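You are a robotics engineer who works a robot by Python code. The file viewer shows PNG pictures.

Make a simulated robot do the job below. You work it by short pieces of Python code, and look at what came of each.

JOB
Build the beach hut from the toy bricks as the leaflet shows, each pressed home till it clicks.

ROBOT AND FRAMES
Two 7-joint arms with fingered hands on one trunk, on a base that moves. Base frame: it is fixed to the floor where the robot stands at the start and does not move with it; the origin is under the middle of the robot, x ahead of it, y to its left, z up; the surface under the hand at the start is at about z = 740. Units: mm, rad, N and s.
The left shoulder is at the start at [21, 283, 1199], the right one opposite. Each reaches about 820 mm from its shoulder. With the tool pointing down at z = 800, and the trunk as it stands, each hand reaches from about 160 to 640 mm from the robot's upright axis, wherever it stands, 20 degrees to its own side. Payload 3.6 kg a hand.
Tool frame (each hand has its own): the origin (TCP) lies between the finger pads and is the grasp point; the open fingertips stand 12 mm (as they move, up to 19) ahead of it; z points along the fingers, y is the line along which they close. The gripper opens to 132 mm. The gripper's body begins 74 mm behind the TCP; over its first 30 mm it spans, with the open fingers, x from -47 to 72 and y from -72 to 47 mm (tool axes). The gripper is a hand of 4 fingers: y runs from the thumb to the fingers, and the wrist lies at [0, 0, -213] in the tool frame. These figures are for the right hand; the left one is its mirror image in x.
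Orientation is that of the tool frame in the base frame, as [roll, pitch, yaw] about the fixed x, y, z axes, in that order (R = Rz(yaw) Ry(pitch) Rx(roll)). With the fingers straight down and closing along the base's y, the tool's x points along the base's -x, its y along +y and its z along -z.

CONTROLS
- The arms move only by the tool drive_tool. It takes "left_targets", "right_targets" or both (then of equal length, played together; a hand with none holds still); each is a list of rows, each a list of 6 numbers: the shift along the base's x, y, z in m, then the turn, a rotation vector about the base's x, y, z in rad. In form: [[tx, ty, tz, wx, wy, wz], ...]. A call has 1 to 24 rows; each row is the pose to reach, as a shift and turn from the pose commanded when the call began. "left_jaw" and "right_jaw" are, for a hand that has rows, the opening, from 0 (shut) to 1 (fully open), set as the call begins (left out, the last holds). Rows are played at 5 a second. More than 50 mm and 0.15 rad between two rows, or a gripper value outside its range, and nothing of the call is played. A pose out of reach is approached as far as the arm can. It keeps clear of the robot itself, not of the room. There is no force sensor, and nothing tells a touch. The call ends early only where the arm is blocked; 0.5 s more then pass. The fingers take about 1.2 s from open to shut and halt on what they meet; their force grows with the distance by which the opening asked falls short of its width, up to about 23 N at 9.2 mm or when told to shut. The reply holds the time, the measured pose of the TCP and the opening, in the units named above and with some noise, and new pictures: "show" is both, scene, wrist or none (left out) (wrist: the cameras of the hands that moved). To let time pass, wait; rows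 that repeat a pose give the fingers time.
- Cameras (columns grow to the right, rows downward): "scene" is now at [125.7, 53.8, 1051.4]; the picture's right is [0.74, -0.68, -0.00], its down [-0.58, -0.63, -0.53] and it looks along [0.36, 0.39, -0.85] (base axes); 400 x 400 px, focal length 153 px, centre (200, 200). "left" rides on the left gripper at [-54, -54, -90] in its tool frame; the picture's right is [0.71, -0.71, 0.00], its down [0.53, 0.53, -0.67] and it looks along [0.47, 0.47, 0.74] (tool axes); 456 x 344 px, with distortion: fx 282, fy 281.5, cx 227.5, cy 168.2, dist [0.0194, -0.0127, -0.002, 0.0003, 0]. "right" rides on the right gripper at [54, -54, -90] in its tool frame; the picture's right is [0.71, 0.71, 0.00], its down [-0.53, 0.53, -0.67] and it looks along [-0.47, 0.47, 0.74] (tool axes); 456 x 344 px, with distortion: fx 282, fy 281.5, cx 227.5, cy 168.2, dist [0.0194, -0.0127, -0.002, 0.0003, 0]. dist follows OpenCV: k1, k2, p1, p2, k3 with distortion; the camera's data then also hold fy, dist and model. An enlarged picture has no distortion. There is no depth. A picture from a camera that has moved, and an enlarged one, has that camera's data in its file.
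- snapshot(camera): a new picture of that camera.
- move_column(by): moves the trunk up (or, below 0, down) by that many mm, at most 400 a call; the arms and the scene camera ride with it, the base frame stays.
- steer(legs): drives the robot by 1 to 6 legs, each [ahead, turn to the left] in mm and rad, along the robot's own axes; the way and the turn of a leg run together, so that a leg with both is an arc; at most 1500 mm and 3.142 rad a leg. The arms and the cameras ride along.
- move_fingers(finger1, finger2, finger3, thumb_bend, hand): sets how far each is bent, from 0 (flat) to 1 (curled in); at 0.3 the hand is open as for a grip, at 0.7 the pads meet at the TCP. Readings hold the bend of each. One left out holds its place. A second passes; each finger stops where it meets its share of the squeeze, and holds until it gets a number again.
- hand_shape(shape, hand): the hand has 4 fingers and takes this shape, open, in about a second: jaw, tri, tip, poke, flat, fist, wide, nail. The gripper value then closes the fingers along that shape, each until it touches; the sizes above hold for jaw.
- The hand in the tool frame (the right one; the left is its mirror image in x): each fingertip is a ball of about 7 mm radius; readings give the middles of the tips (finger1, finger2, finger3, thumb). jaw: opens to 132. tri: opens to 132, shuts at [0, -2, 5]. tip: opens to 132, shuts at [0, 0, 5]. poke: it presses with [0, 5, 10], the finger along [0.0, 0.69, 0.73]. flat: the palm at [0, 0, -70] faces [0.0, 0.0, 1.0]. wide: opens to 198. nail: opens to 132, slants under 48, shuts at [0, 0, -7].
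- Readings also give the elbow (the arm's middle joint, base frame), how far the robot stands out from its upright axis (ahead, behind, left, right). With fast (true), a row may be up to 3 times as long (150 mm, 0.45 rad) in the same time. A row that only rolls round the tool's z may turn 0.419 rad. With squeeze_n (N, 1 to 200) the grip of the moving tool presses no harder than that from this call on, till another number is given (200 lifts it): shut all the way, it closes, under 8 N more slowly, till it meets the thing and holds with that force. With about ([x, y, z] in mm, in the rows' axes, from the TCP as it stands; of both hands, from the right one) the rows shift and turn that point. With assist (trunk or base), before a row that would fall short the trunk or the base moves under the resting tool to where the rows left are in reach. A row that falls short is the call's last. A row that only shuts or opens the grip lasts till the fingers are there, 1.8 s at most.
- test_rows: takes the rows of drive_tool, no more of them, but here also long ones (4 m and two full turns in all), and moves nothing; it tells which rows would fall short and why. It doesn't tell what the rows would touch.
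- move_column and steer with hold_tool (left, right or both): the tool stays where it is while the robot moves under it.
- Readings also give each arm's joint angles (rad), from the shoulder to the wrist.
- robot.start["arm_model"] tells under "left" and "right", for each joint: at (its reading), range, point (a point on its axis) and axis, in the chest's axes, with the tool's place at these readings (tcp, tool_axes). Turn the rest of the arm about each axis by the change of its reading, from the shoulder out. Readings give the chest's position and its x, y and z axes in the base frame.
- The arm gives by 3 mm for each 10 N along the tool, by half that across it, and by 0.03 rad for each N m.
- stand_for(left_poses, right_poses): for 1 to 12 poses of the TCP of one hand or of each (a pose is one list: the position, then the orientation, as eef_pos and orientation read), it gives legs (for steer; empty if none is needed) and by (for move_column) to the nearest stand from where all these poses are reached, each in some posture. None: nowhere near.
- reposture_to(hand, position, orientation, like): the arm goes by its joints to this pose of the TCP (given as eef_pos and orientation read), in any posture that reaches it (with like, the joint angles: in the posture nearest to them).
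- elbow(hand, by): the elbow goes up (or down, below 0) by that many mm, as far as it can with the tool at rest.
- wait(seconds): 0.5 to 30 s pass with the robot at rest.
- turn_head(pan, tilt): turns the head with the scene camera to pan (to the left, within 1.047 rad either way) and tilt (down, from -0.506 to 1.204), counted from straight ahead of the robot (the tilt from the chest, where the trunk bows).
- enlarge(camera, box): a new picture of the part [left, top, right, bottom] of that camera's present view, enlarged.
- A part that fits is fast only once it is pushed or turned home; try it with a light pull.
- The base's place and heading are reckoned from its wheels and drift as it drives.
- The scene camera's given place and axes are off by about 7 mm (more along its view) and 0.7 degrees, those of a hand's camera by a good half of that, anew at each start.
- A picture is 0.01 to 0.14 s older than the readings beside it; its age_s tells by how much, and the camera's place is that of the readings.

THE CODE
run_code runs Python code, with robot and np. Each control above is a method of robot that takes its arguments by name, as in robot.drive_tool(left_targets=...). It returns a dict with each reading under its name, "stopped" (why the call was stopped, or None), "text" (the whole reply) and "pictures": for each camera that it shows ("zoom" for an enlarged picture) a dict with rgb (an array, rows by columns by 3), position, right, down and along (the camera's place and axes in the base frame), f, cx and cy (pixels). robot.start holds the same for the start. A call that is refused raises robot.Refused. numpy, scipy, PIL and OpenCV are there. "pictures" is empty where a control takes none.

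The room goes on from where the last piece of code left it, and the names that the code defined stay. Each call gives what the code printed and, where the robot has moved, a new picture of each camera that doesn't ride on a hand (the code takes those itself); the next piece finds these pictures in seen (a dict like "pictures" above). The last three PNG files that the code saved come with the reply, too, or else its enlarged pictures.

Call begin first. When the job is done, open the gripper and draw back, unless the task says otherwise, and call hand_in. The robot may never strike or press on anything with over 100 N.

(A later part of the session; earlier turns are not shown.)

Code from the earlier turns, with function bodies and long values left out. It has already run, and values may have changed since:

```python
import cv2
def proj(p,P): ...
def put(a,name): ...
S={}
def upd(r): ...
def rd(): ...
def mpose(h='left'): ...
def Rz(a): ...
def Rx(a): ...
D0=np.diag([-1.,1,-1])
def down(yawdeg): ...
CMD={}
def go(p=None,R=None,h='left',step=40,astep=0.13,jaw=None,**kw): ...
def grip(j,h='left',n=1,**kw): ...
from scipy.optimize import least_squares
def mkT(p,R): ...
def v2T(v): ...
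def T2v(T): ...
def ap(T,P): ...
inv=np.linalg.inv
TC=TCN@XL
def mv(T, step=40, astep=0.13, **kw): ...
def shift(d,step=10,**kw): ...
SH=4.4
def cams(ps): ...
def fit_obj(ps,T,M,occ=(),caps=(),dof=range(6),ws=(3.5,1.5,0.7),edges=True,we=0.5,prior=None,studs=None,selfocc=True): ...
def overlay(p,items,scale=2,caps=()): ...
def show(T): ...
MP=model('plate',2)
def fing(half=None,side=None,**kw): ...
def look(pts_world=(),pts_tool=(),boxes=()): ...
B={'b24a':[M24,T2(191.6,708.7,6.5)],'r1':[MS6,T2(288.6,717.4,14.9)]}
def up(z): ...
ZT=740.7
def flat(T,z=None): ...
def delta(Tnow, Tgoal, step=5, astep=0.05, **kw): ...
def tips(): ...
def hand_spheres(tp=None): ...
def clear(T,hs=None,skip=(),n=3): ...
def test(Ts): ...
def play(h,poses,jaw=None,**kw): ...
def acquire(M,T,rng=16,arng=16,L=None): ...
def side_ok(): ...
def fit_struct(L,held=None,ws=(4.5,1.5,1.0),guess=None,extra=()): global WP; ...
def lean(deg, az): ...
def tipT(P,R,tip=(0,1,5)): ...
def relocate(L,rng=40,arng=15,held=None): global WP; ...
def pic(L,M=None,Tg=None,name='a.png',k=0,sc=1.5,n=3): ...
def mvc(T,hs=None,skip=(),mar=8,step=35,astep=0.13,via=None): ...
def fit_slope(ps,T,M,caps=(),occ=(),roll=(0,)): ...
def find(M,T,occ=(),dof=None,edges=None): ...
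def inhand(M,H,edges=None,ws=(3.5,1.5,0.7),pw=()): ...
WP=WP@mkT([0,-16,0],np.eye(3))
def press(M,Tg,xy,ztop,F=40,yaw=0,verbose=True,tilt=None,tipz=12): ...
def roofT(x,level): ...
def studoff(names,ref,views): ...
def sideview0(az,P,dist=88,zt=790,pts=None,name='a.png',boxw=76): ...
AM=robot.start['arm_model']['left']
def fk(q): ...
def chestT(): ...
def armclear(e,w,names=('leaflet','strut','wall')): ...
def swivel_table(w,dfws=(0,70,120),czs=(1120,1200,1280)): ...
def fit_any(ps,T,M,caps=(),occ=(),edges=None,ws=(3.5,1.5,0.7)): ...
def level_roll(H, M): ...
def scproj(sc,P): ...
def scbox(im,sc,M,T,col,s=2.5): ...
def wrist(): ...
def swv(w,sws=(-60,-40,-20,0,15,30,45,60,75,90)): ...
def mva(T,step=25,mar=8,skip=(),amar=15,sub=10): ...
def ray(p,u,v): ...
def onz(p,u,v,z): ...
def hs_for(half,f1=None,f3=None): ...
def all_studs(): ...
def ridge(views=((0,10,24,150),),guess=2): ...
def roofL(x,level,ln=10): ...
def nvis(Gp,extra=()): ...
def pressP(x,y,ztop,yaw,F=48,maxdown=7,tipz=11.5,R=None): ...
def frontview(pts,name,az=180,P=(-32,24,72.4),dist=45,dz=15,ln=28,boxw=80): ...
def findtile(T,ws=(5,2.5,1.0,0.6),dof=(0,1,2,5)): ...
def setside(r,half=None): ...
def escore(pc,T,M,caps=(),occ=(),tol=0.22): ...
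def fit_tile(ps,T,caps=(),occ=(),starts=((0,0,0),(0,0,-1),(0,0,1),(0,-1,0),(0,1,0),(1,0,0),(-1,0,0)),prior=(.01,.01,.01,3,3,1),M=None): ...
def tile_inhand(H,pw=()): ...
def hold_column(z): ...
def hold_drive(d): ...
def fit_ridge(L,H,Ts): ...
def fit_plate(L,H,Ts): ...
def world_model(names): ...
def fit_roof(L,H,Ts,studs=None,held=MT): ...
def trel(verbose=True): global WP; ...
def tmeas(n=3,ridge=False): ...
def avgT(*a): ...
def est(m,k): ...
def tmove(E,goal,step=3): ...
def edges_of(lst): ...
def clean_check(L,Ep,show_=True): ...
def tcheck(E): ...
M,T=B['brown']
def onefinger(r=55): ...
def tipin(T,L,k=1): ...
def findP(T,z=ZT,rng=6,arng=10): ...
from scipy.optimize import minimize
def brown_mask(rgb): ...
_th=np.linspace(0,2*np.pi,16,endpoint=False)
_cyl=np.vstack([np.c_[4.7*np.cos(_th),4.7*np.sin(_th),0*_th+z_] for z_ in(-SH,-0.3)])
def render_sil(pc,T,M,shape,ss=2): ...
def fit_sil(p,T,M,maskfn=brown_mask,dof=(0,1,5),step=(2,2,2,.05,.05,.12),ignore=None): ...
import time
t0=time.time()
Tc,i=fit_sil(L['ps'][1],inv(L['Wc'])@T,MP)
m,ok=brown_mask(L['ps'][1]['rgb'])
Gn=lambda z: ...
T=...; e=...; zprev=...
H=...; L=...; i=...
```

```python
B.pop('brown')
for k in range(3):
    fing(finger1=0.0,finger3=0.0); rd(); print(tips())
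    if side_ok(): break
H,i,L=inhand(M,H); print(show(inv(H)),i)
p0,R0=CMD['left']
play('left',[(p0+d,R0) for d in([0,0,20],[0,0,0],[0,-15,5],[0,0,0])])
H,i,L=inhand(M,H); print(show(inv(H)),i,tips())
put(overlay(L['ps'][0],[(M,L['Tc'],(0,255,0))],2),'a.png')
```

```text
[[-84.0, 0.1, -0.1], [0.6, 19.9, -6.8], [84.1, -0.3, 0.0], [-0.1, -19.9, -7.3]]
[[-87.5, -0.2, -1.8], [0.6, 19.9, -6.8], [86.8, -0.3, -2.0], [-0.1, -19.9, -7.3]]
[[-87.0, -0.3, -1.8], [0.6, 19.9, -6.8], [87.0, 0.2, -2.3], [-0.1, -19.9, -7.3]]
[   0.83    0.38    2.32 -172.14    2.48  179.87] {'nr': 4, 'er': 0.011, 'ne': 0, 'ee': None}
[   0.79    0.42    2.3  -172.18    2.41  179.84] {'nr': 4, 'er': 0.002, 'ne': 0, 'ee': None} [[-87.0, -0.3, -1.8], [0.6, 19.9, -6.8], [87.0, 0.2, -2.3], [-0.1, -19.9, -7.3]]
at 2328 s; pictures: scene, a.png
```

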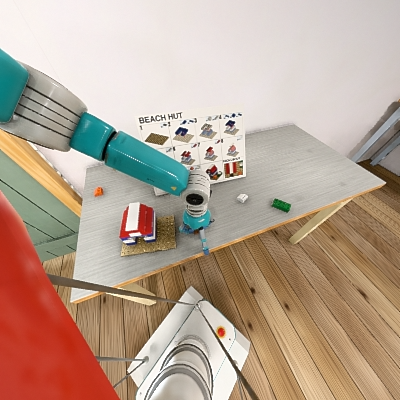

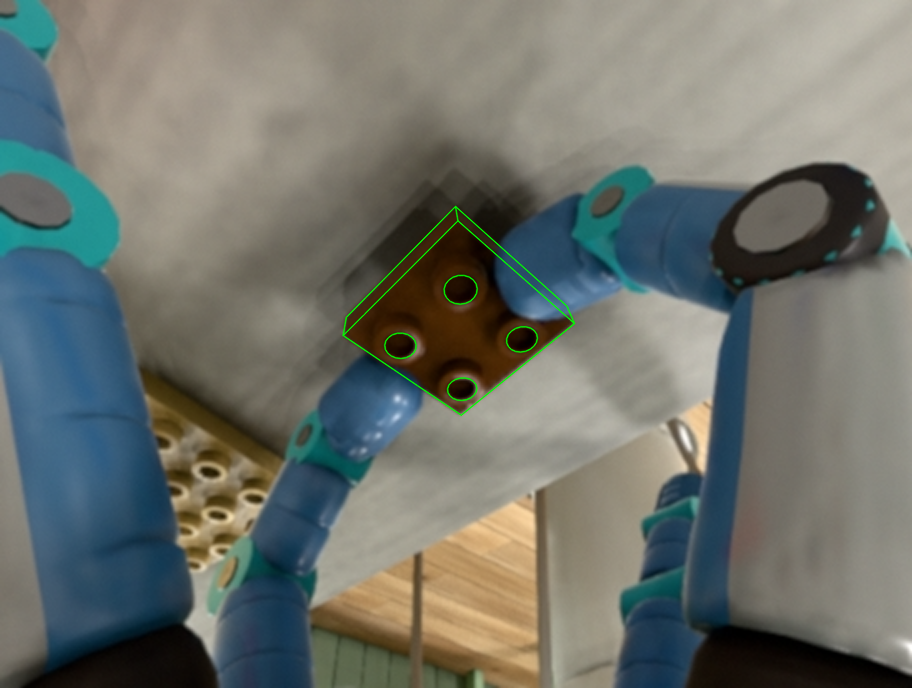

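```python
Rd=lean(4,180)@down(0)
def droppose(x,y,h):
    T=mkT([0,0,0],Rd); Vb=ap(T@H,M['V']); c=ap(T@H,[0,0,0])
    return mkT([x-c[0],y-c[1],h-Vb[:,2].min()],Rd)
D=droppose(-52.5,-51,0.4); print(show(D@H),clear(WP@D,None,['table'],4),test([WP@up(30)@D,WP@D]))
print(np.round(ap(D,np.array(S['left_fingertips'])),1))
cur=mkT(*mpose()); A=WP@up(28)@D
mvc(A,via=[mkT([cur[0,3],cur[1,3],A[2,3]],cur[:3,:3])],step=15,mar=3)
H,i,L=inhand(M,H); relocate(L,held=(M,H),rng=12,arng=4); print(show(inv(L['Ts'])@L['Tc']),show(WP))
pic(L,M,n=0 or 15,sc=2)
```

```text
[-52.5  -51.     2.98   7.8   -1.63   0.49] [(3.5, 'plate', 'f2'), (7.6, 'r3', 'palm'), (12.0, 'b24b', 'f2'), (12.0, 'w26b', 'f2')] every row is in reach
[[  34.9  -51.2   13.2]
 [ -52.8  -31.    12.1]
 [-138.7  -50.7    1.6]
 [ -52.2  -70.8   12.6]]
relocate [(18.6, -1.0, 0.0, 0.5), (9.1, 12.0, 2.0, 3.0), (7.8, -12.0, -1.0, -3.5)]
[-53.17 -49.64  26.98   7.48  -2.16   0.34] [273.06 538.86 751.13  -0.12   0.28  -0.86]
at 2331 s; pictures: scene, a.png
```

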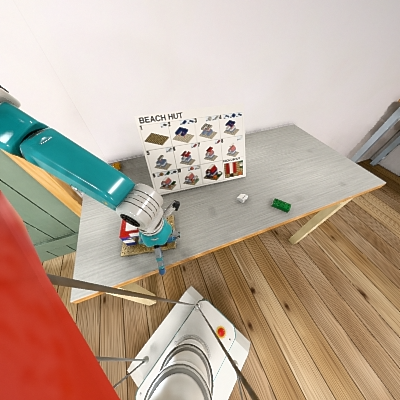

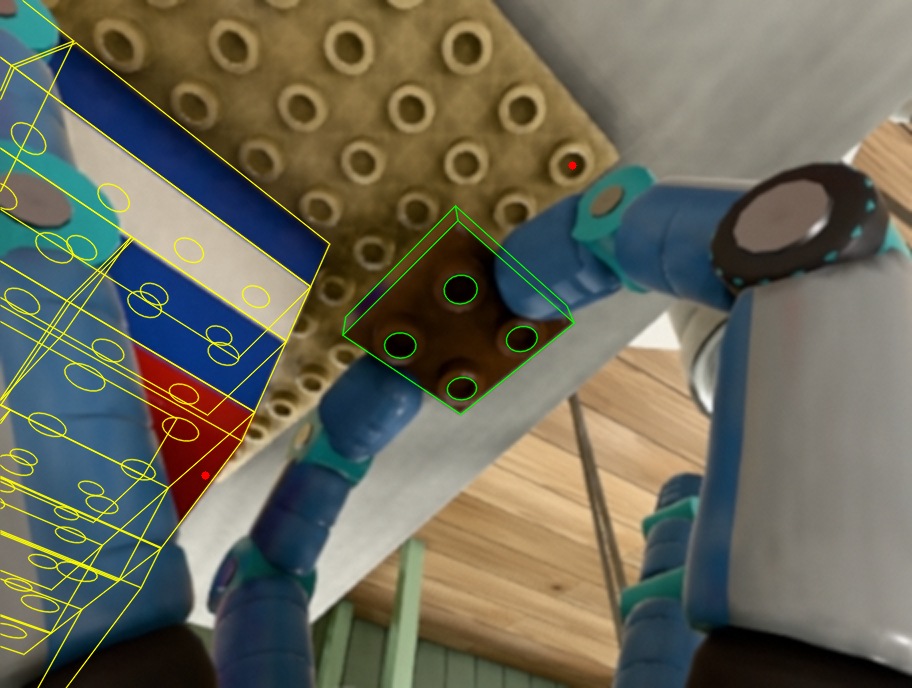

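```python
def relP(H):
    H,i,L=inhand(M,H); Ts,j=fit_struct(L,(M,H)); E=inv(Ts)@L['Tc']; print(show(E),'low',round(ap(E,M['V'])[:,2].min(),2),j['nr']); return E,H,L
for h in(8,1.5,-1.2):
    delta(L['Tt'],WP@droppose(-52.5,-51,h),step=4 if h>2 else 2); E,H,L=relP(H)
grip(0.36); rd(); rd(); print(tips())
shift([0,0,8],step=2); shift([0,0,14],step=7)
def findB(E,dof=(0,1,5),h=0.0,boxm=8):
    # brown plate in the plate frame
    E=flat(E,h); L=look([ap(WP@E,MP['V']+np.sign(MP['V']*[1,1,0])*boxm)])
    Ts,j=fit_struct(L,extra=[(MP,E)])
    Tc,i=fit_sil(L['ps'][1],Ts@E,MP,dof=dof); L['Tc']=Tc
    return inv(Ts)@Tc,i,j,L
E,i,j,L=findB(E); print(show(E),i,j)
Tc2,i2=fit_obj(L['ps'],L['Tc'],M,caps=L['caps'],edges=False); print(show(inv(L['Ts'])@Tc2),i2)
m,ok=brown_mask(L['ps'][1]['rgb'])
put(np.hstack([overlay(L['ps'][1],[(M,L['Tc'],(0,255,0))],1.5),cv2.resize(np.dstack([m*255,m*255,ok*128.]).astype(np.uint8),None,fx=1.5,fy=1.5)]),'a.png')
```

```text
[-52.55 -51.79  13.45   7.86  -1.91   0.5 ] low 10.77 15
[-52.75 -51.83   2.99   7.36  -2.     0.37] low 0.42 12
[-52.68 -49.49   1.63   5.96  -0.61   0.6 ] low -0.17 12
[[-95.0, 0.3, -7.9], [-0.2, 29.9, -7.6], [95.4, -0.3, -7.5], [0.2, -30.2, -7.6]]
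[-52.37 -50.93  -0.     0.     0.     0.18] {'fill': 0.925, 'area': 22252, 'mask': 26628} {'nr': 26, 'er': 0.076, 'ne': 0, 'ee': None}
[-52.81 -50.91  -0.31  -0.09   0.22   0.5 ] {'nr': 8, 'er': 0.054, 'ne': 0, 'ee': None}
at 2341 s; pictures: scene, a.png
```

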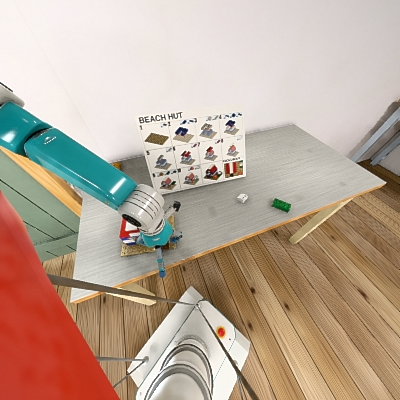

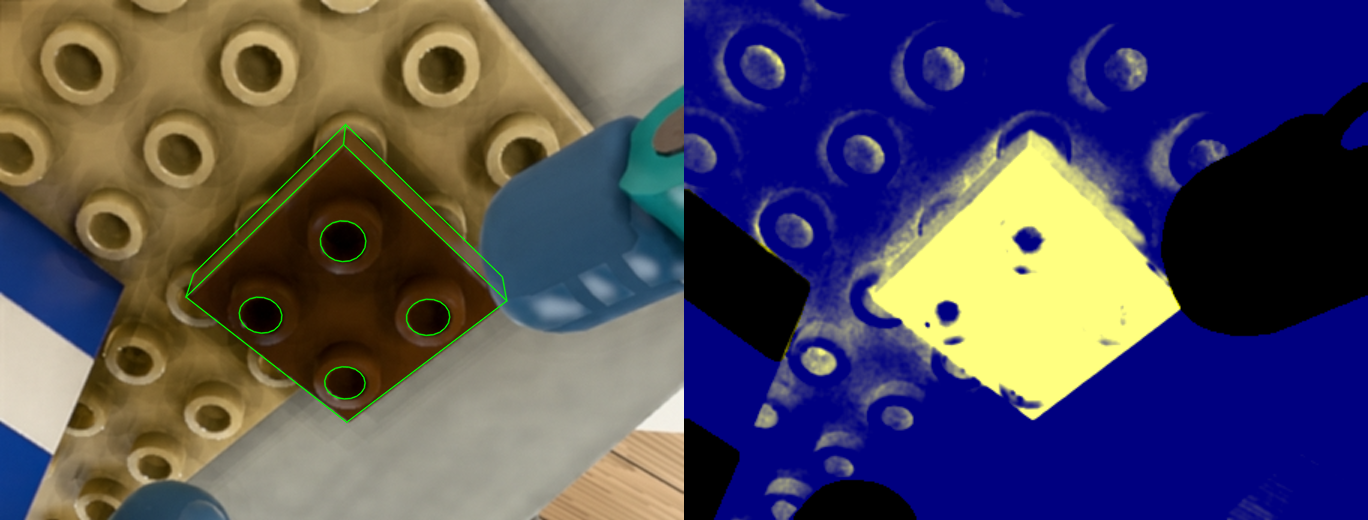

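```python
EB=flat(E,0.0)
print(S['chest position'],[k for k in S if 'chest' in k],S['robot x, y, heading'],S['trunk travel left (down, up)'])
RG=np.array(AM['range'])
def chestT(dz=0,dfw=0,dturn=0):
    x,y,h=S['robot x, y, heading']; c=np.array(S['chest position'])+[dfw*np.cos(h),dfw*np.sin(h),dz]
    return mkT(c,Rz(h+dturn))
print(show(chestT()@fk(np.array(S['left_joint angles']))[0]),show(mkT(*mpose())))
def ik(T,q0,C):
    Tl=inv(C)@T; mid=RG.mean(1); hw=(RG[:,1]-RG[:,0])/2
    def f(q):
        v=T2v(inv(Tl)@fk(q)[0]); return np.r_[v[:3],v[3:]*200,0.6*((q-mid)/hw)**6,0.02*(q-q0)]
    s=least_squares(f,np.clip(q0,RG[:,0]+.01,RG[:,1]-.01),bounds=(RG[:,0],RG[:,1])); return s.x,np.linalg.norm(f(s.x)[:6]),ap(C,fk(s.x)[1][3])
tp=np.array([0,64,4.7]); Rf=lean(8,180)@down(-90)
for dz,dfw,dt in[(0,0,0),(-80,0,0),(-160,0,0),(0,-60,0),(0,0,0.3),(-80,0,0.3)]:
    for y in(-51,24):
        q,e_,el=ik(WP@tipT([-50,y,14],Rf,tp),np.array([0.5,1.1,-1.5,2.1,-2.5,1.0,-1.0]),chestT(dz,dfw,dt)); print(dz,dfw,dt,y,np.round(q,2),round(e_,1),np.round(el))
```

```text
[-131.6, 474.6, 1383.5] ['chest position', 'chest axes'] [-132.0, 473.7, -0.859] [-661.0, 14.0]
[ 220.1   488.05  777.87 -179.69    3.48  179.17] [ 220.3   488.4   777.   -179.85    3.38  179.05]
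0 0 0 -51 [ 0.73  0.55 -2.09  1.69 -2.75  1.01 -0.29] 0.0 [ 321.  564. 1176.]
0 0 0 24 [ 0.91  0.37 -2.57  1.76 -2.86  0.93  0.26] 6.8 [ 306.  500. 1193.]
-80 0 0 -51 [ 0.82  0.68 -2.04  2.02 -2.72  1.2  -0.3 ] 0.0 [ 355.  573. 1134.]
-80 0 0 24 [ 1.03  0.52 -2.5   2.1  -2.86  1.11  0.21] 6.5 [ 345.  505. 1157.]
-160 0 0 -51 [ 0.91  0.79 -1.98  2.31 -2.65  1.36 -0.28] 0.0 [ 378.  577. 1092.]
-160 0 0 24 [ 0.99  0.8  -2.31  2.4  -2.86  1.31 -0.03] 2.8 [ 386.  573. 1109.]
0 -60 0 -51 [ 0.77  0.56 -2.    1.58 -2.61  0.93 -0.47] 0.0 [ 289.  599. 1188.]
0 -60 0 24 [ 0.63  0.72 -1.97  1.71 -2.82  0.96 -0.45] 0.0 [ 300.  666. 1184.]
0 0 0.3 -51 [ 0.83  0.39 -2.05  1.53 -2.59  0.95 -0.65] 0.0 [ 270.  634. 1181.]
0 0 0.3 24 [ 0.72  0.58 -2.05  1.67 -2.78  0.97 -0.64] 0.0 [ 278.  703. 1180.]
-80 0 0.3 -51 [ 0.95  0.52 -2.    1.86 -2.55  1.13 -0.61] 0.0 [ 305.  645. 1142.]
-80 0 0.3 24 [ 0.8   0.73 -1.98  2.01 -2.74  1.16 -0.66] 0.0 [ 305.  726. 1138.]
at 2341 s; pictures: none, as the robot has not moved
```

```python
hs1=hand_spheres([[-103.6,0,-17.3],[0,64,4.7],[103.6,0,-17.3],[0,-104,-17.5]])
for yw in(-90,-75,-60):
    for ln,az in[(8,180),(8,-135),(11,-120),(10,-90),(4,-90)]:
        R_=lean(ln,az)@down(yw); out=[]
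        for y in(-51,24):
            Tq=WP@tipT([-48,y,13],R_,tp); q,e_,el=ik(Tq,np.array([0.5,1.1,-1.5,2.1,-2.5,1.0,-1.0]),chestT())
            out.append((np.round(q[[2,4,6]],2).tolist(),round(e_,1)))
        print(yw,ln,az,out,[c for c in clear(Tq,hs1,[],4) if not(c[1] in('plate','table') and c[2]=='f2')][:3])
```

```text
-90 8 180 [([-2.09, -2.75, -0.3], np.float64(0.0)), ([-2.57, -2.86, 0.26], np.float64(6.9))] [(6.0, 'arch', 'f2'), (10.2, 'w26c', 'f2'), (12.2, 'w26a', 'f2')]
-90 8 -135 [([-2.01, -2.58, -0.47], np.float64(0.0)), ([-2.03, -2.78, -0.42], np.float64(0.0))] [(5.3, 'arch', 'f2'), (8.6, 'w26c', 'f2'), (10.9, 'w26b', 'f2')]
-90 11 -120 [([-1.99, -2.47, -0.54], np.float64(0.0)), ([-2.03, -2.67, -0.47], np.float64(0.0))] [(5.3, 'arch', 'f2'), (8.6, 'w26c', 'f2'), (10.1, 'w26b', 'f2')]
-90 10 -90 [([-1.9, -2.4, -0.69], np.float64(0.0)), ([-1.9, -2.59, -0.65], np.float64(0.0))] [(3.7, 'arch', 'f2'), (5.1, 'w26c', 'f2'), (7.4, 'r2', 'f2')]
-90 4 -90 [([-1.89, -2.56, -0.62], np.float64(0.0)), ([-1.76, -2.75, -0.71], np.float64(0.0))] [(3.7, 'arch', 'f2'), (5.0, 'w26c', 'f2'), (9.9, 'r2', 'f2')]
-75 8 180 [([-2.07, -2.71, -0.06], np.float64(0.0)), ([-2.55, -2.86, 0.51], np.float64(2.4))] [(6.1, 'arch', 'f2'), (10.2, 'w26c', 'f2'), (11.4, 'w26a', 'f2')]
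-75 8 -135 [([-2.0, -2.53, -0.24], np.float64(0.0)), ([-2.02, -2.73, -0.17], np.float64(0.0))] [(5.4, 'arch', 'f2'), (8.7, 'w26c', 'f2'), (11.9, 'w26b', 'f2')]
-75 11 -120 [([-1.97, -2.43, -0.32], np.float64(0.0)), ([-2.02, -2.62, -0.23], np.float64(0.0))] [(5.4, 'arch', 'f2'), (8.6, 'w26c', 'f2'), (10.9, 'w26b', 'f2')]
-75 10 -90 [([-1.89, -2.35, -0.46], np.float64(0.0)), ([-1.9, -2.54, -0.4], np.float64(0.0))] [(3.8, 'arch', 'f2'), (5.1, 'w26c', 'f2'), (7.5, 'r2', 'f2')]
-75 4 -90 [([-1.89, -2.51, -0.37], np.float64(0.0)), ([-1.8, -2.71, -0.41], np.float64(0.0))] [(3.8, 'arch', 'f2'), (5.0, 'w26c', 'f2'), (10.1, 'r2', 'f2')]
-60 8 180 [([-2.05, -2.67, 0.16], np.float64(0.0)), ([-2.15, -2.86, 0.29], np.float64(0.0))] [(6.5, 'arch', 'f2'), (10.4, 'w26c', 'f2'), (10.9, 'w26a', 'f2')]
-60 8 -135 [([-1.98, -2.49, -0.02], np.float64(0.0)), ([-2.01, -2.69, 0.06], np.float64(0.0))] [(5.8, 'arch', 'f2'), (8.9, 'w26c', 'f2'), (11.4, 'w26a', 'f2')]
-60 11 -120 [([-1.95, -2.39, -0.1], np.float64(0.0)), ([-2.0, -2.58, -0.0], np.float64(0.0))] [(5.8, 'arch', 'f2'), (8.8, 'w26c', 'f2'), (11.4, 'r2', 'f2')]
-60 10 -90 [([-1.87, -2.31, -0.24], np.float64(0.0)), ([-1.9, -2.49, -0.17], np.float64(0.0))] [(4.2, 'arch', 'f2'), (5.2, 'w26c', 'f2'), (7.7, 'r2', 'f2')]
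-60 4 -90 [([-1.89, -2.46, -0.15], np.float64(0.0)), ([-1.82, -2.66, -0.16], np.float64(0.0))] [(4.2, 'arch', 'f2'), (5.2, 'w26c', 'f2'), (10.3, 'r2', 'f2')]
at 2341 s; pictures: none, as the robot has not moved
```

```python
shift([-10,-15,75],step=15)
grip(0.5,squeeze_n=200)
upd(robot.hand_shape(shape='wide',hand='left')); rd(); rd(); onefinger(64)
tp=np.array(S['left_fingertips'][1]); Rf=lean(10,-135)@down(-80)
A=WP@tipT([EB[0,3],EB[1,3],32],Rf,tp); cur=mkT(*mpose())
mvc(A,via=[mkT([A[0,3],A[1,3],cur[2,3]+10],A[:3,:3])],step=20,mar=4); print(S['left_joint angles'])
def tipP(L): return ap(inv(TC@L['Ts']),np.array(S['left_fingertips'][1]))
def sil_pic(L,name='a.png'):
    m,ok=brown_mask(L['ps'][1]['rgb'])
    put(np.hstack([overlay(L['ps'][1],[(MP,L['Tc'],(0,255,0))],1.5),cv2.resize(L['ps'][0]['rgb'],None,fx=1.5,fy=1.5)]),name)
L=look(); relocate(L,rng=8,arng=3)
E,i,j,L=findB(EB); print(show(E),i,j,np.round(tipP(L),1)); sil_pic(L)
```

```text
[[-103.5, 0.4, -18.3], [0.2, 64.4, 4.6], [103.5, 0.1, -17.6], [-0.3, -104.4, -18.7]]
[0.628, 0.576, -1.827, 1.696, -2.588, 1.183, -0.426]
relocate [(23.3, -1.0, 0.0, 0.0), (4.2, 8.0, -4.0, -1.5)]
[-52.27 -50.79   0.    -0.     0.     0.34] {'fill': 0.973, 'area': 25211, 'mask': 28863} {'nr': 33, 'er': 0.104, 'ne': 0, 'ee': None} [-52.8 -52.8  32.6]
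Traceback (most recent call last):
  File "code202", line 13, in <module>
    E,i,j,L=findB(EB); print(show(E),i,j,np.round(tipP(L),1)); sil_pic(L)
                                                               ~~~~~~~^^^
  File "code202", line 11, in sil_pic
    put(np.hstack([overlay(L['ps'][1],[(MP,L['Tc'],(0,255,0))],1.5),cv2.resize(L['ps'][0]['rgb'],None,fx=1.5,fy=1.5)]),name)
        ~~~~~~~~~^^^^^^^^^^^^^^^^^^^^^^^^^^^^^^^^^^^^^^^^^^^^^^^^^^^^^^^^^^^^^^^^^^^^^^^^^^^^^^^^^^^^^^^^^^^^^^^^^^^^^
ValueError: all the input array dimensions except for the concatenation axis must match exactly, but along dimension 0, the array at index 0 has size 520 and the array at index 1 has size 516
at 2354 s; pictures: scene, 4271_zoom.png
```

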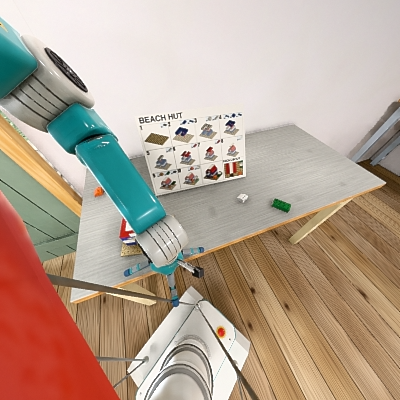

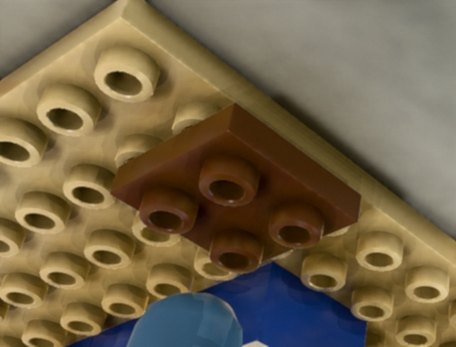

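```python
def sil_pic(L,name='a.png'):
    put(np.hstack([cv2.resize(overlay(L['ps'][1],[(MP,L['Tc'],(0,255,0))],1.5),(684,516)),cv2.resize(L['ps'][0]['rgb'],(684,516))]),name)
def tipto(L,P,step=2.5):
    d=np.asarray(P,float)-tipP(L); shift(WP[:3,:3]@d,step=step)
def meas(E,h=0.0,dof=(0,1,5)):
    W0=WP.copy(); E,i,j,L=findB(E,dof=dof,h=h)
    print('brown',show(E)[[0,1,2,5]],i['fill'],'tip',np.round(tipP(L)-E[:3,3],1),'struct',j['nr'],'moved',np.round((WP-W0)[:2,3],1)); return E,L,i
for zt in(20,16,14.2):
    tipto(L,[E[0,3],E[1,3],zt]); E,L,i=meas(E)
sil_pic(L,'b.png')
tipto(L,[-52.5,E[1,3]+8,14.2],step=1.5); E,L,i=meas(mkT([0,7,0],np.eye(3))@E); sil_pic(L)
```

```text
brown [-52.33 -50.78   0.     0.32] 0.969 tip [ 0.2  1.5 21.6] struct 31 moved [ 0.6 -0.3]
brown [-52.45 -50.81   0.    -0.21] 0.965 tip [ 0.6 -0.6 15.4] struct 28 moved [0.  0.1]
brown [-52.25 -50.4    0.    -0.55] 0.962 tip [-0.1 -0.1 13.8] struct 27 moved [0.3 0. ]
brown [-52.22 -43.72   0.    -3.41] 0.964 tip [-0.   1.1 14.4] struct 28 moved [-0.7 -0.8]
at 2361 s; pictures: scene, b.png, a.png
```

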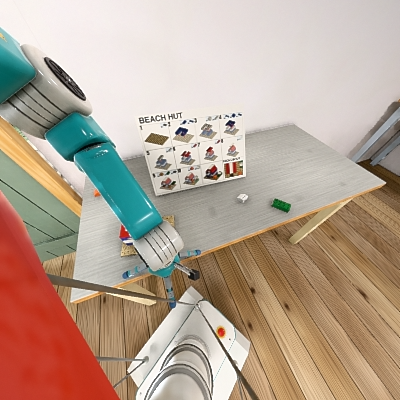

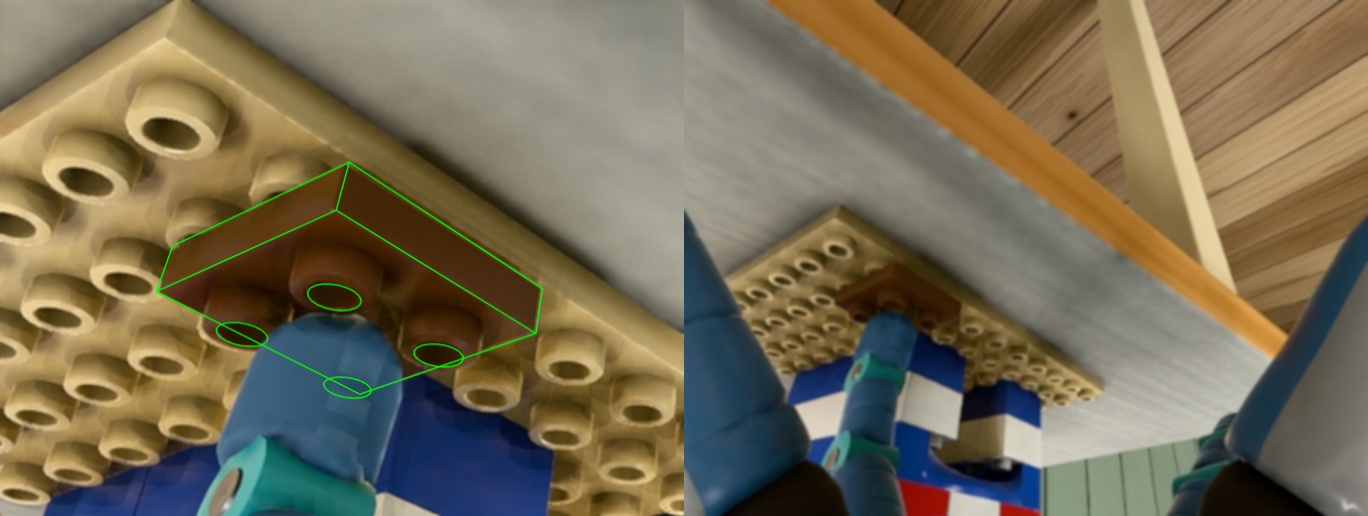

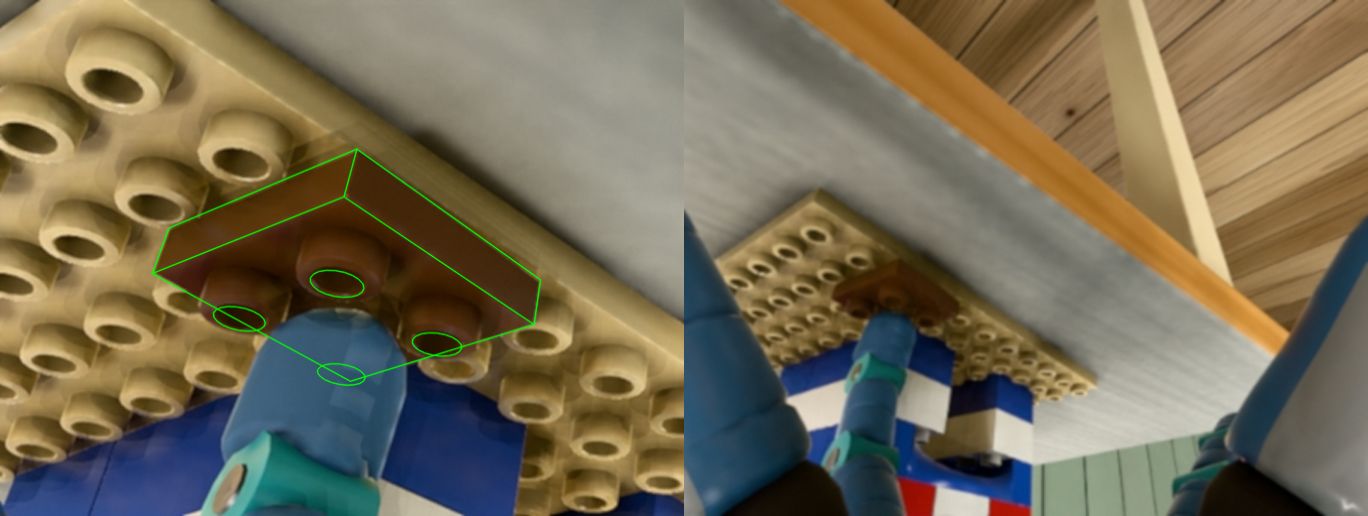

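```python
def slide(E,L,x,y,zt=14.2,step=1.5):
    off=tipP(L)-E[:3,3]; d=np.array([x,y])-E[:2,3]
    tipto(L,[x+off[0],y+off[1],zt],step=step); return meas(mkT([d[0],d[1],0],np.eye(3))@E)
for y in(-36,-28,-20,-12,-4):
    E,L,i=slide(E,L,-52,y)
    xmax=ap(E,MP['V'])[:,0].max()
    if abs(show(E)[5])>11 or i['fill']<0.88 or abs(E[1,3]-y)>2.5: break
print(xmax,S['left_joint angles']); sil_pic(L)
```

```text
brown [-52.35 -37.81   0.    -5.5 ] 0.964 tip [-0.3  3.  15.1] struct 27 moved [-0.5  0.1]
brown [-41.82 -27.83  -0.    25.62] 0.743 tip [-9.2  1.3 14.7] struct 28 moved [1.  0.7]
-20.808239452047477 [0.579, 0.593, -1.855, 1.667, -2.653, 1.14, -0.41]
at 2365 s; pictures: scene, a.png
```

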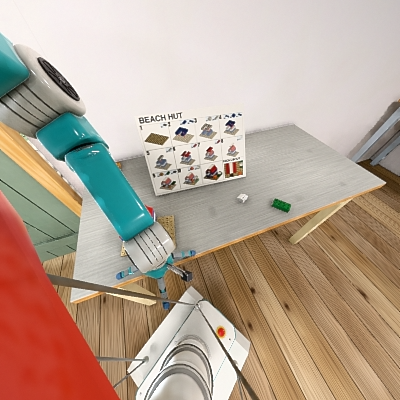

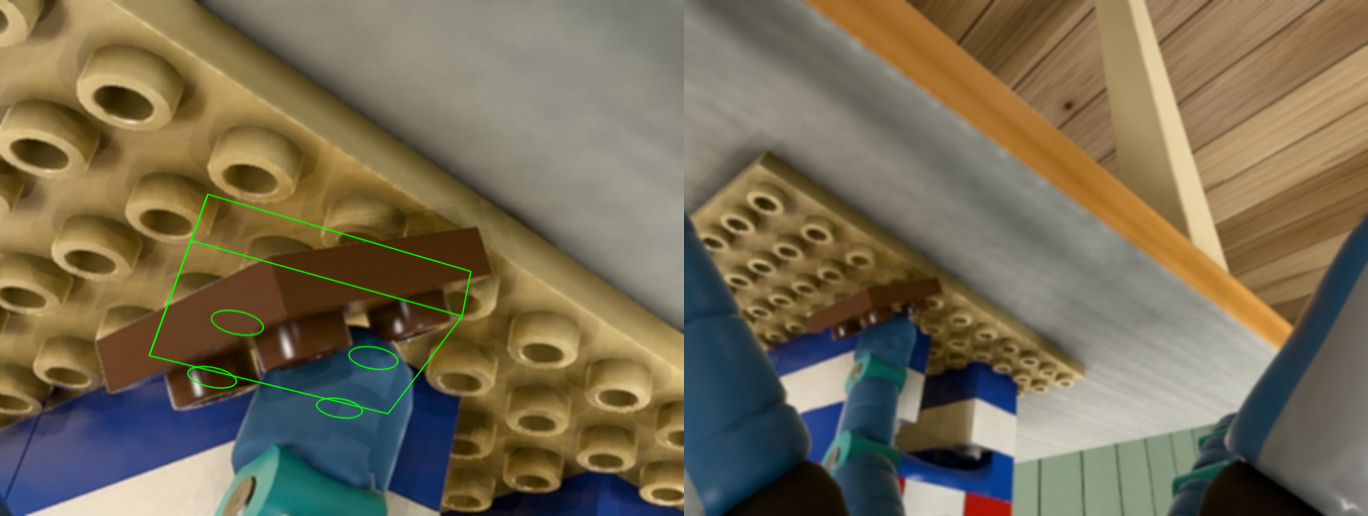

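```python
best=None
for yy in(-34,-30):
  for rl in(-20,-35):
    T0=L['Ts']@mkT([-52,yy,5],Rx(np.radians(rl)))
    Tc,i=fit_sil(L['ps'][1],T0,MP,dof=range(6)); Tc,i=fit_sil(L['ps'][1],Tc,MP,dof=range(6))
    s=i['fill']*i['area']*2-i['area']
    if best is None or s>best[0]: best=(s,Tc,i)
E6=inv(L['Ts'])@best[1]; print(show(E6),best[2],np.round(ap(E6,MP['V'][MP['V'][:,2]<1]),1).tolist(),np.round(tipP(L),1))
L['Tc']=best[1]; sil_pic(L,'b.png')
tipto(L,tipP(L)+[0,-9,0.5],step=1.5)
E,L,i=meas(mkT([-52,-36,0],np.eye(3))); sil_pic(L)
```

```text
[-48.53 -34.91   4.04 -36.57  -0.93   0.16] {'fill': 0.928, 'area': 15841, 'mask': 22699} [[-64.4, -47.6, 13.2], [-64.2, -22.3, -5.6], [-32.9, -47.5, 13.7], [-32.7, -22.2, -5.1]] [-51.1 -26.5  14.7]
brown [-49.79 -35.82   0.    17.51] 0.938 tip [-1.5  2.5 14.6] struct 26 moved [-0. -0.]
at 2367 s; pictures: scene, b.png, a.png
```

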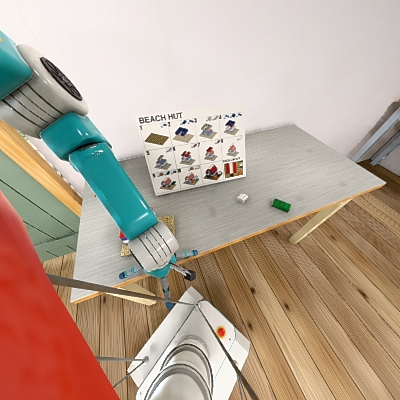

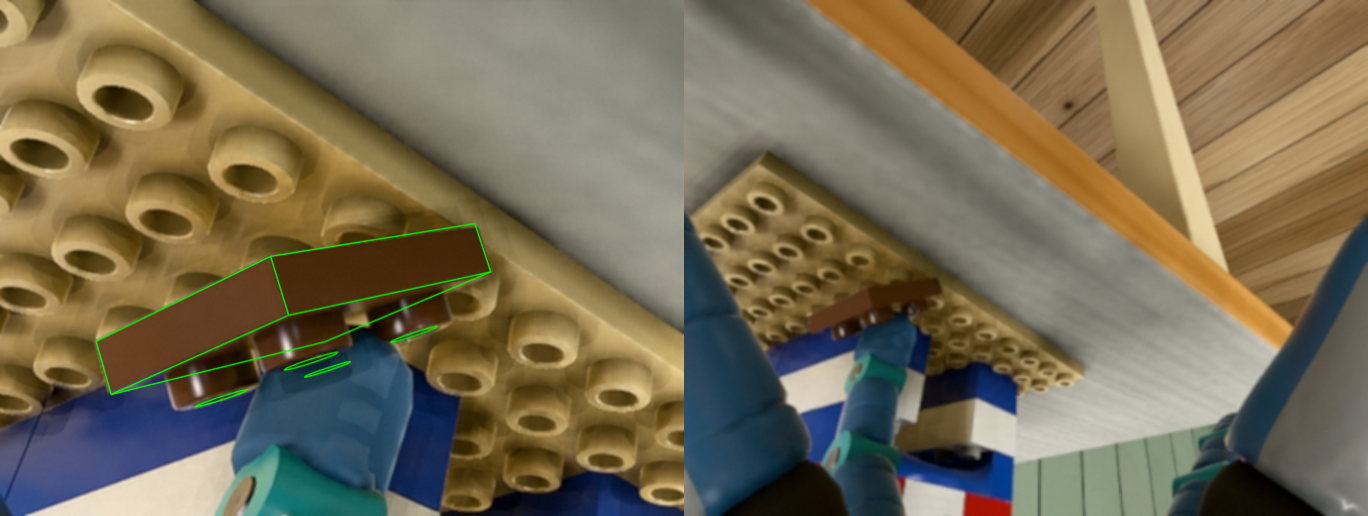

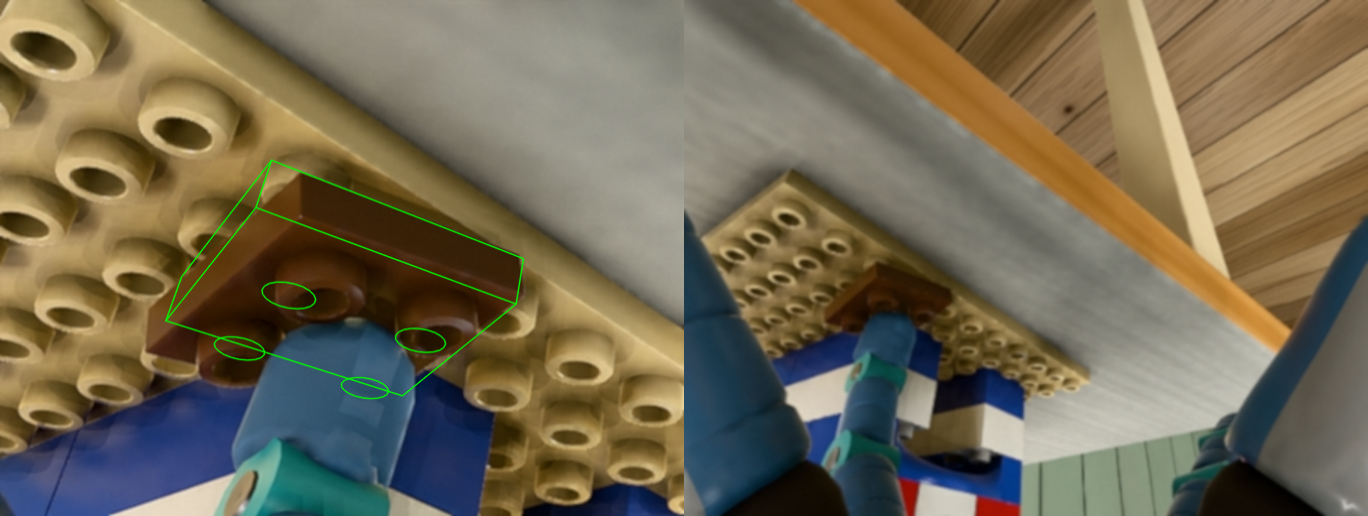

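```python
def fit6(L,E,rolls=(0,-12)):
    best=None
    for rl in rolls:
        T0=L['Ts']@flat(E,abs(rl)*0.15)@mkT([0,0,0],Rx(np.radians(rl)))
        Tc,i=fit_sil(L['ps'][1],T0,MP,dof=range(6)); Tc,i=fit_sil(L['ps'][1],Tc,MP,dof=range(6))
        Tc2,i2=fit_obj(L['ps'][1:],Tc,MP,caps=L['caps'],edges=True,ws=(0.9,0.6))
        s=escore(cams(L['ps'][1:])[0],Tc2,MP,L['caps'],tol=0.15)
        if best is None or s[0]/s[1]>best[0]: best=(s[0]/s[1],Tc2,i2)
    E6=inv(L['Ts'])@best[1]; L['Tc']=best[1]
    print('6dof',show(E6),round(best[0],2),best[2],np.round(ap(E6,MP['V'][MP['V'][:,2]<1]),1).tolist()); return E6
E6=fit6(L,mkT([-50,-37,0],np.eye(3))); sil_pic(L,'b.png')
tipto(L,tipP(L)+[-1,-5,0.3],step=1.5)
E,L,i=meas(mkT([-51,-40,0],np.eye(3))); E6=fit6(L,E); sil_pic(L)
```

```text
6dof [-46.86 -35.02   0.32  -9.31 -11.33   6.67] 0.66 {'nr': 3, 'er': 0.149, 'ne': 59, 'ee': 0.129} [[-60.9, -52.3, -0.3], [-63.5, -21.3, -5.3], [-30.2, -48.7, 5.9], [-32.8, -17.7, 0.9]]
brown [-51.66 -38.62  -0.    12.04] 0.95 tip [-2.7 -0.4 13.8] struct 27 moved [-0.8  0.1]
6dof [-49.63 -37.57  -0.6    0.77  -3.86  11.22] 0.84 {'nr': 1, 'er': 0.152, 'ne': 59, 'ee': 0.045} [[-62.0, -56.1, -1.9], [-68.1, -25.2, -1.4], [-31.1, -50.0, 0.2], [-37.3, -19.1, 0.7]]
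at 2369 s; pictures: scene, b.png, a.png
```

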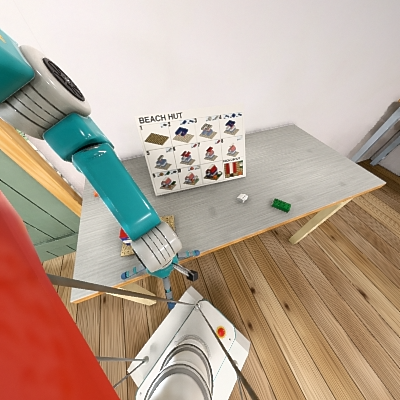

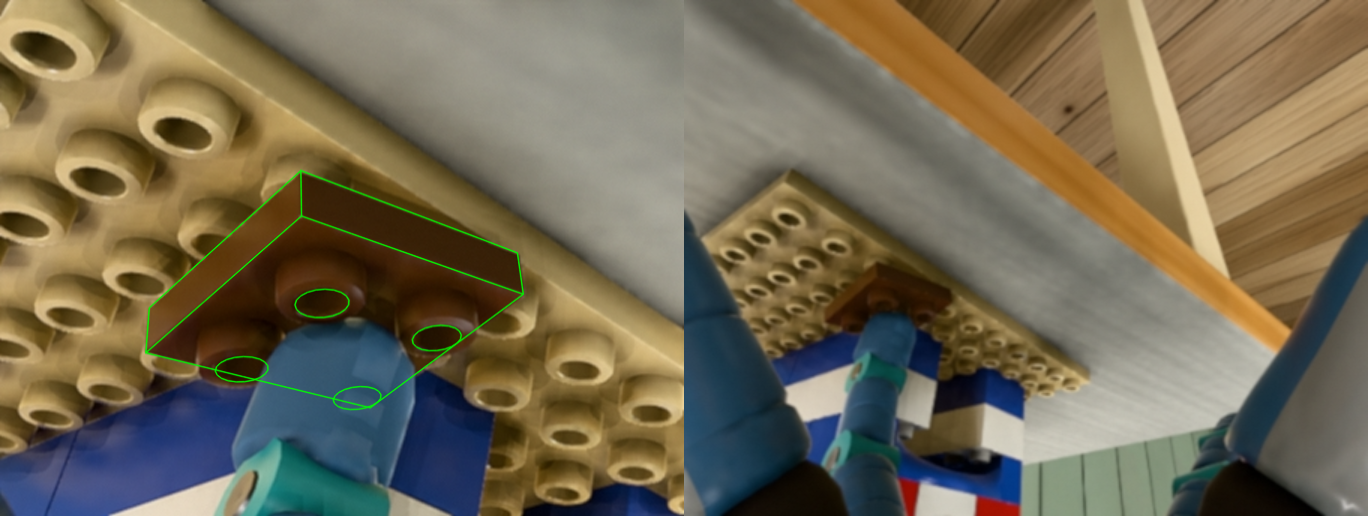

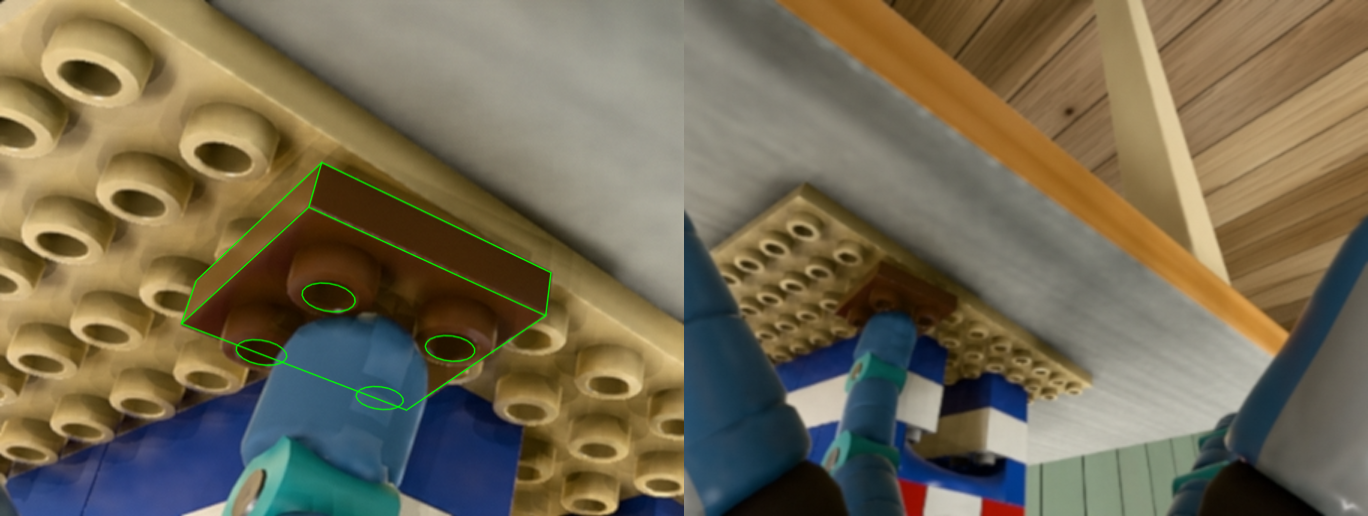

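```python
def tipmove(d,dyaw=0,step=1.2):
    p0,R0=CMD['left']; t=np.array(S['left_fingertips'][1]); P=p0+R0@t+WP[:3,:3]@np.asarray(d,float); R=Rz(np.radians(dyaw))@R0
    go(P-R@t,R,step=step,astep=0.03)
def lagz(L):
    # commanded minus measured tip height
    t=np.array(S['left_fingertips'][1]); return (CMD['left'][0]+CMD['left'][1]@t)[2]-ap(L['Tt'],t)[2]
print('lag',round(lagz(L),2),np.round(tipP(L),1))
E=flat(E6,0)
tipto(L,[E[0,3]-0.8,E[1,3]-0.6,13.6]); E,L,i=meas(E); print('lag',round(lagz(L),2))
for k in range(2):
    tipmove([0,0,-1.0]); E,L,i=meas(E); print('lag',round(lagz(L),2))
E6=fit6(L,E,(0,)); sil_pic(L)
```

```text
lag -2.01 [-54.4 -39.   13.8]
brown [-49.32 -38.28  -0.     8.63] 0.953 tip [ 0.1 -0.  14. ] struct 26 moved [ 0.8 -0.3]
lag -2.14
brown [-48.72 -37.34  -0.     8.36] 0.963 tip [-0.1 -0.2 12.4] struct 28 moved [-1.   0.9]
lag -1.88
brown [-50.11 -38.67   0.     8.56] 0.956 tip [ 0.2 -0.1 12.8] struct 25 moved [ 0.6 -1. ]
lag -3.26
6dof [-48.09 -37.53  -1.14   0.47  -1.07   7.94] 0.81 {'nr': 2, 'er': 0.275, 'ne': 60, 'ee': 0.073} [[-61.5, -55.3, -1.6], [-65.9, -24.1, -1.3], [-30.3, -51.0, -1.0], [-34.7, -19.8, -0.7]]
at 2372 s; pictures: scene, a.png
```

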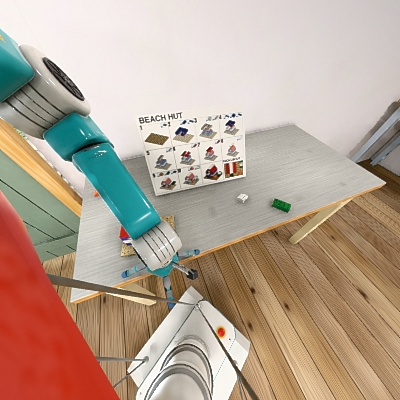

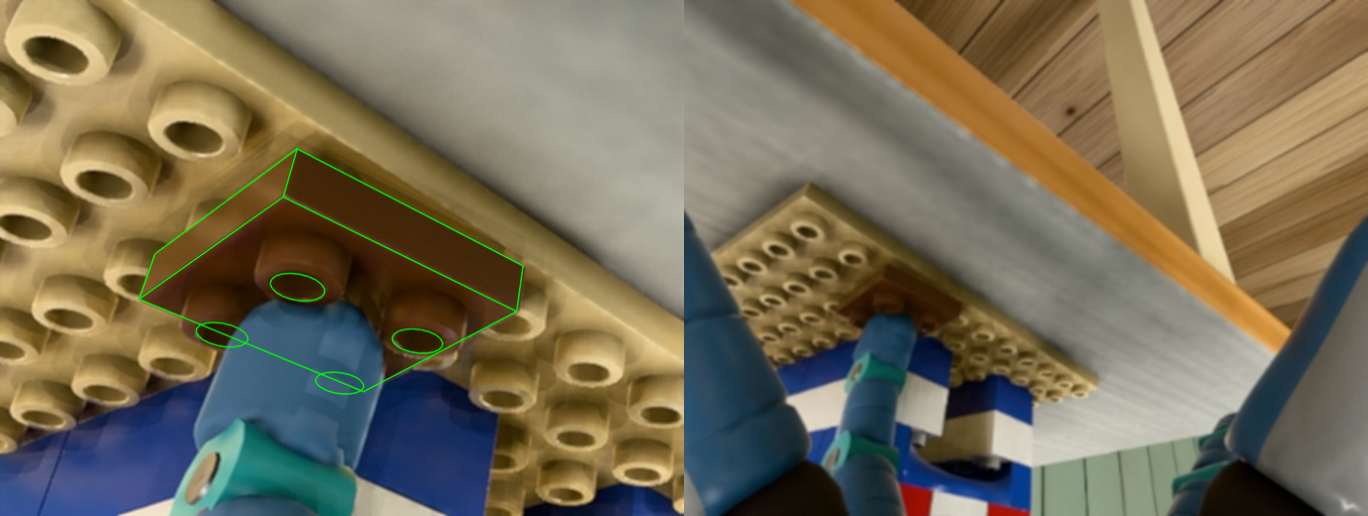

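```python
LAG0=-2.0
def pslide(E,L,x,y,yaw=0,pr=1.2,maxd=5.0,maxa=4):
    d=np.array([x,y])-E[:2,3]; n=np.linalg.norm(d); d=d*min(1,maxd/max(n,1e-6))
    da=float(np.clip(yaw-show(E)[5],-maxa,maxa)); dz=float(np.clip((LAG0-pr)-lagz(L),-0.8,0.8))*0.7
    tipmove([d[0],d[1],dz],da)
    E2,L,i=meas(mkT([E[0,3]+d[0],E[1,3]+d[1],0],Rz(np.radians(da))@E[:3,:3])); print('      lag',round(lagz(L),2),'asked',np.round(d,1),round(da,1),'got',np.round((E2-E)[:2,3],1))
    return E2,L,i
for k in range(3):
    E,L,i=pslide(E,L,-55,-37,maxd=2.5)
    if i['fill']<0.92: break
E6=fit6(L,E,(0,)); sil_pic(L)
```

```text
brown [-52.12 -38.36   0.     6.94] 0.951 tip [-0.6 -0.1 12.3] struct 23 moved [0.4 1. ]
      lag -1.19 asked [-2.4  0.8] -4.0 got [-2.   0.3]
brown [-53.39 -36.76  -0.     4.38] 0.948 tip [ 0.6 -0.1 12.9] struct 23 moved [-0.4 -1. ]
      lag -3.0 asked [-2.3  1.1] -4.0 got [-1.3  1.6]
brown [-55.27 -37.04   0.     2.21] 0.943 tip [-0.6 -0.3 12.7] struct 25 moved [0.1 0.9]
      lag -3.41 asked [-1.6 -0.2] -4.0 got [-1.9 -0.3]
6dof [-53.92 -36.67  -0.86  -0.09   0.2    1.76] 0.83 {'nr': 1, 'er': 0.322, 'ne': 59, 'ee': 0.071} [[-69.2, -52.9, -0.8], [-70.1, -21.4, -0.8], [-37.7, -51.9, -0.9], [-38.7, -20.4, -0.9]]
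at 2379 s; pictures: scene, a.png
```

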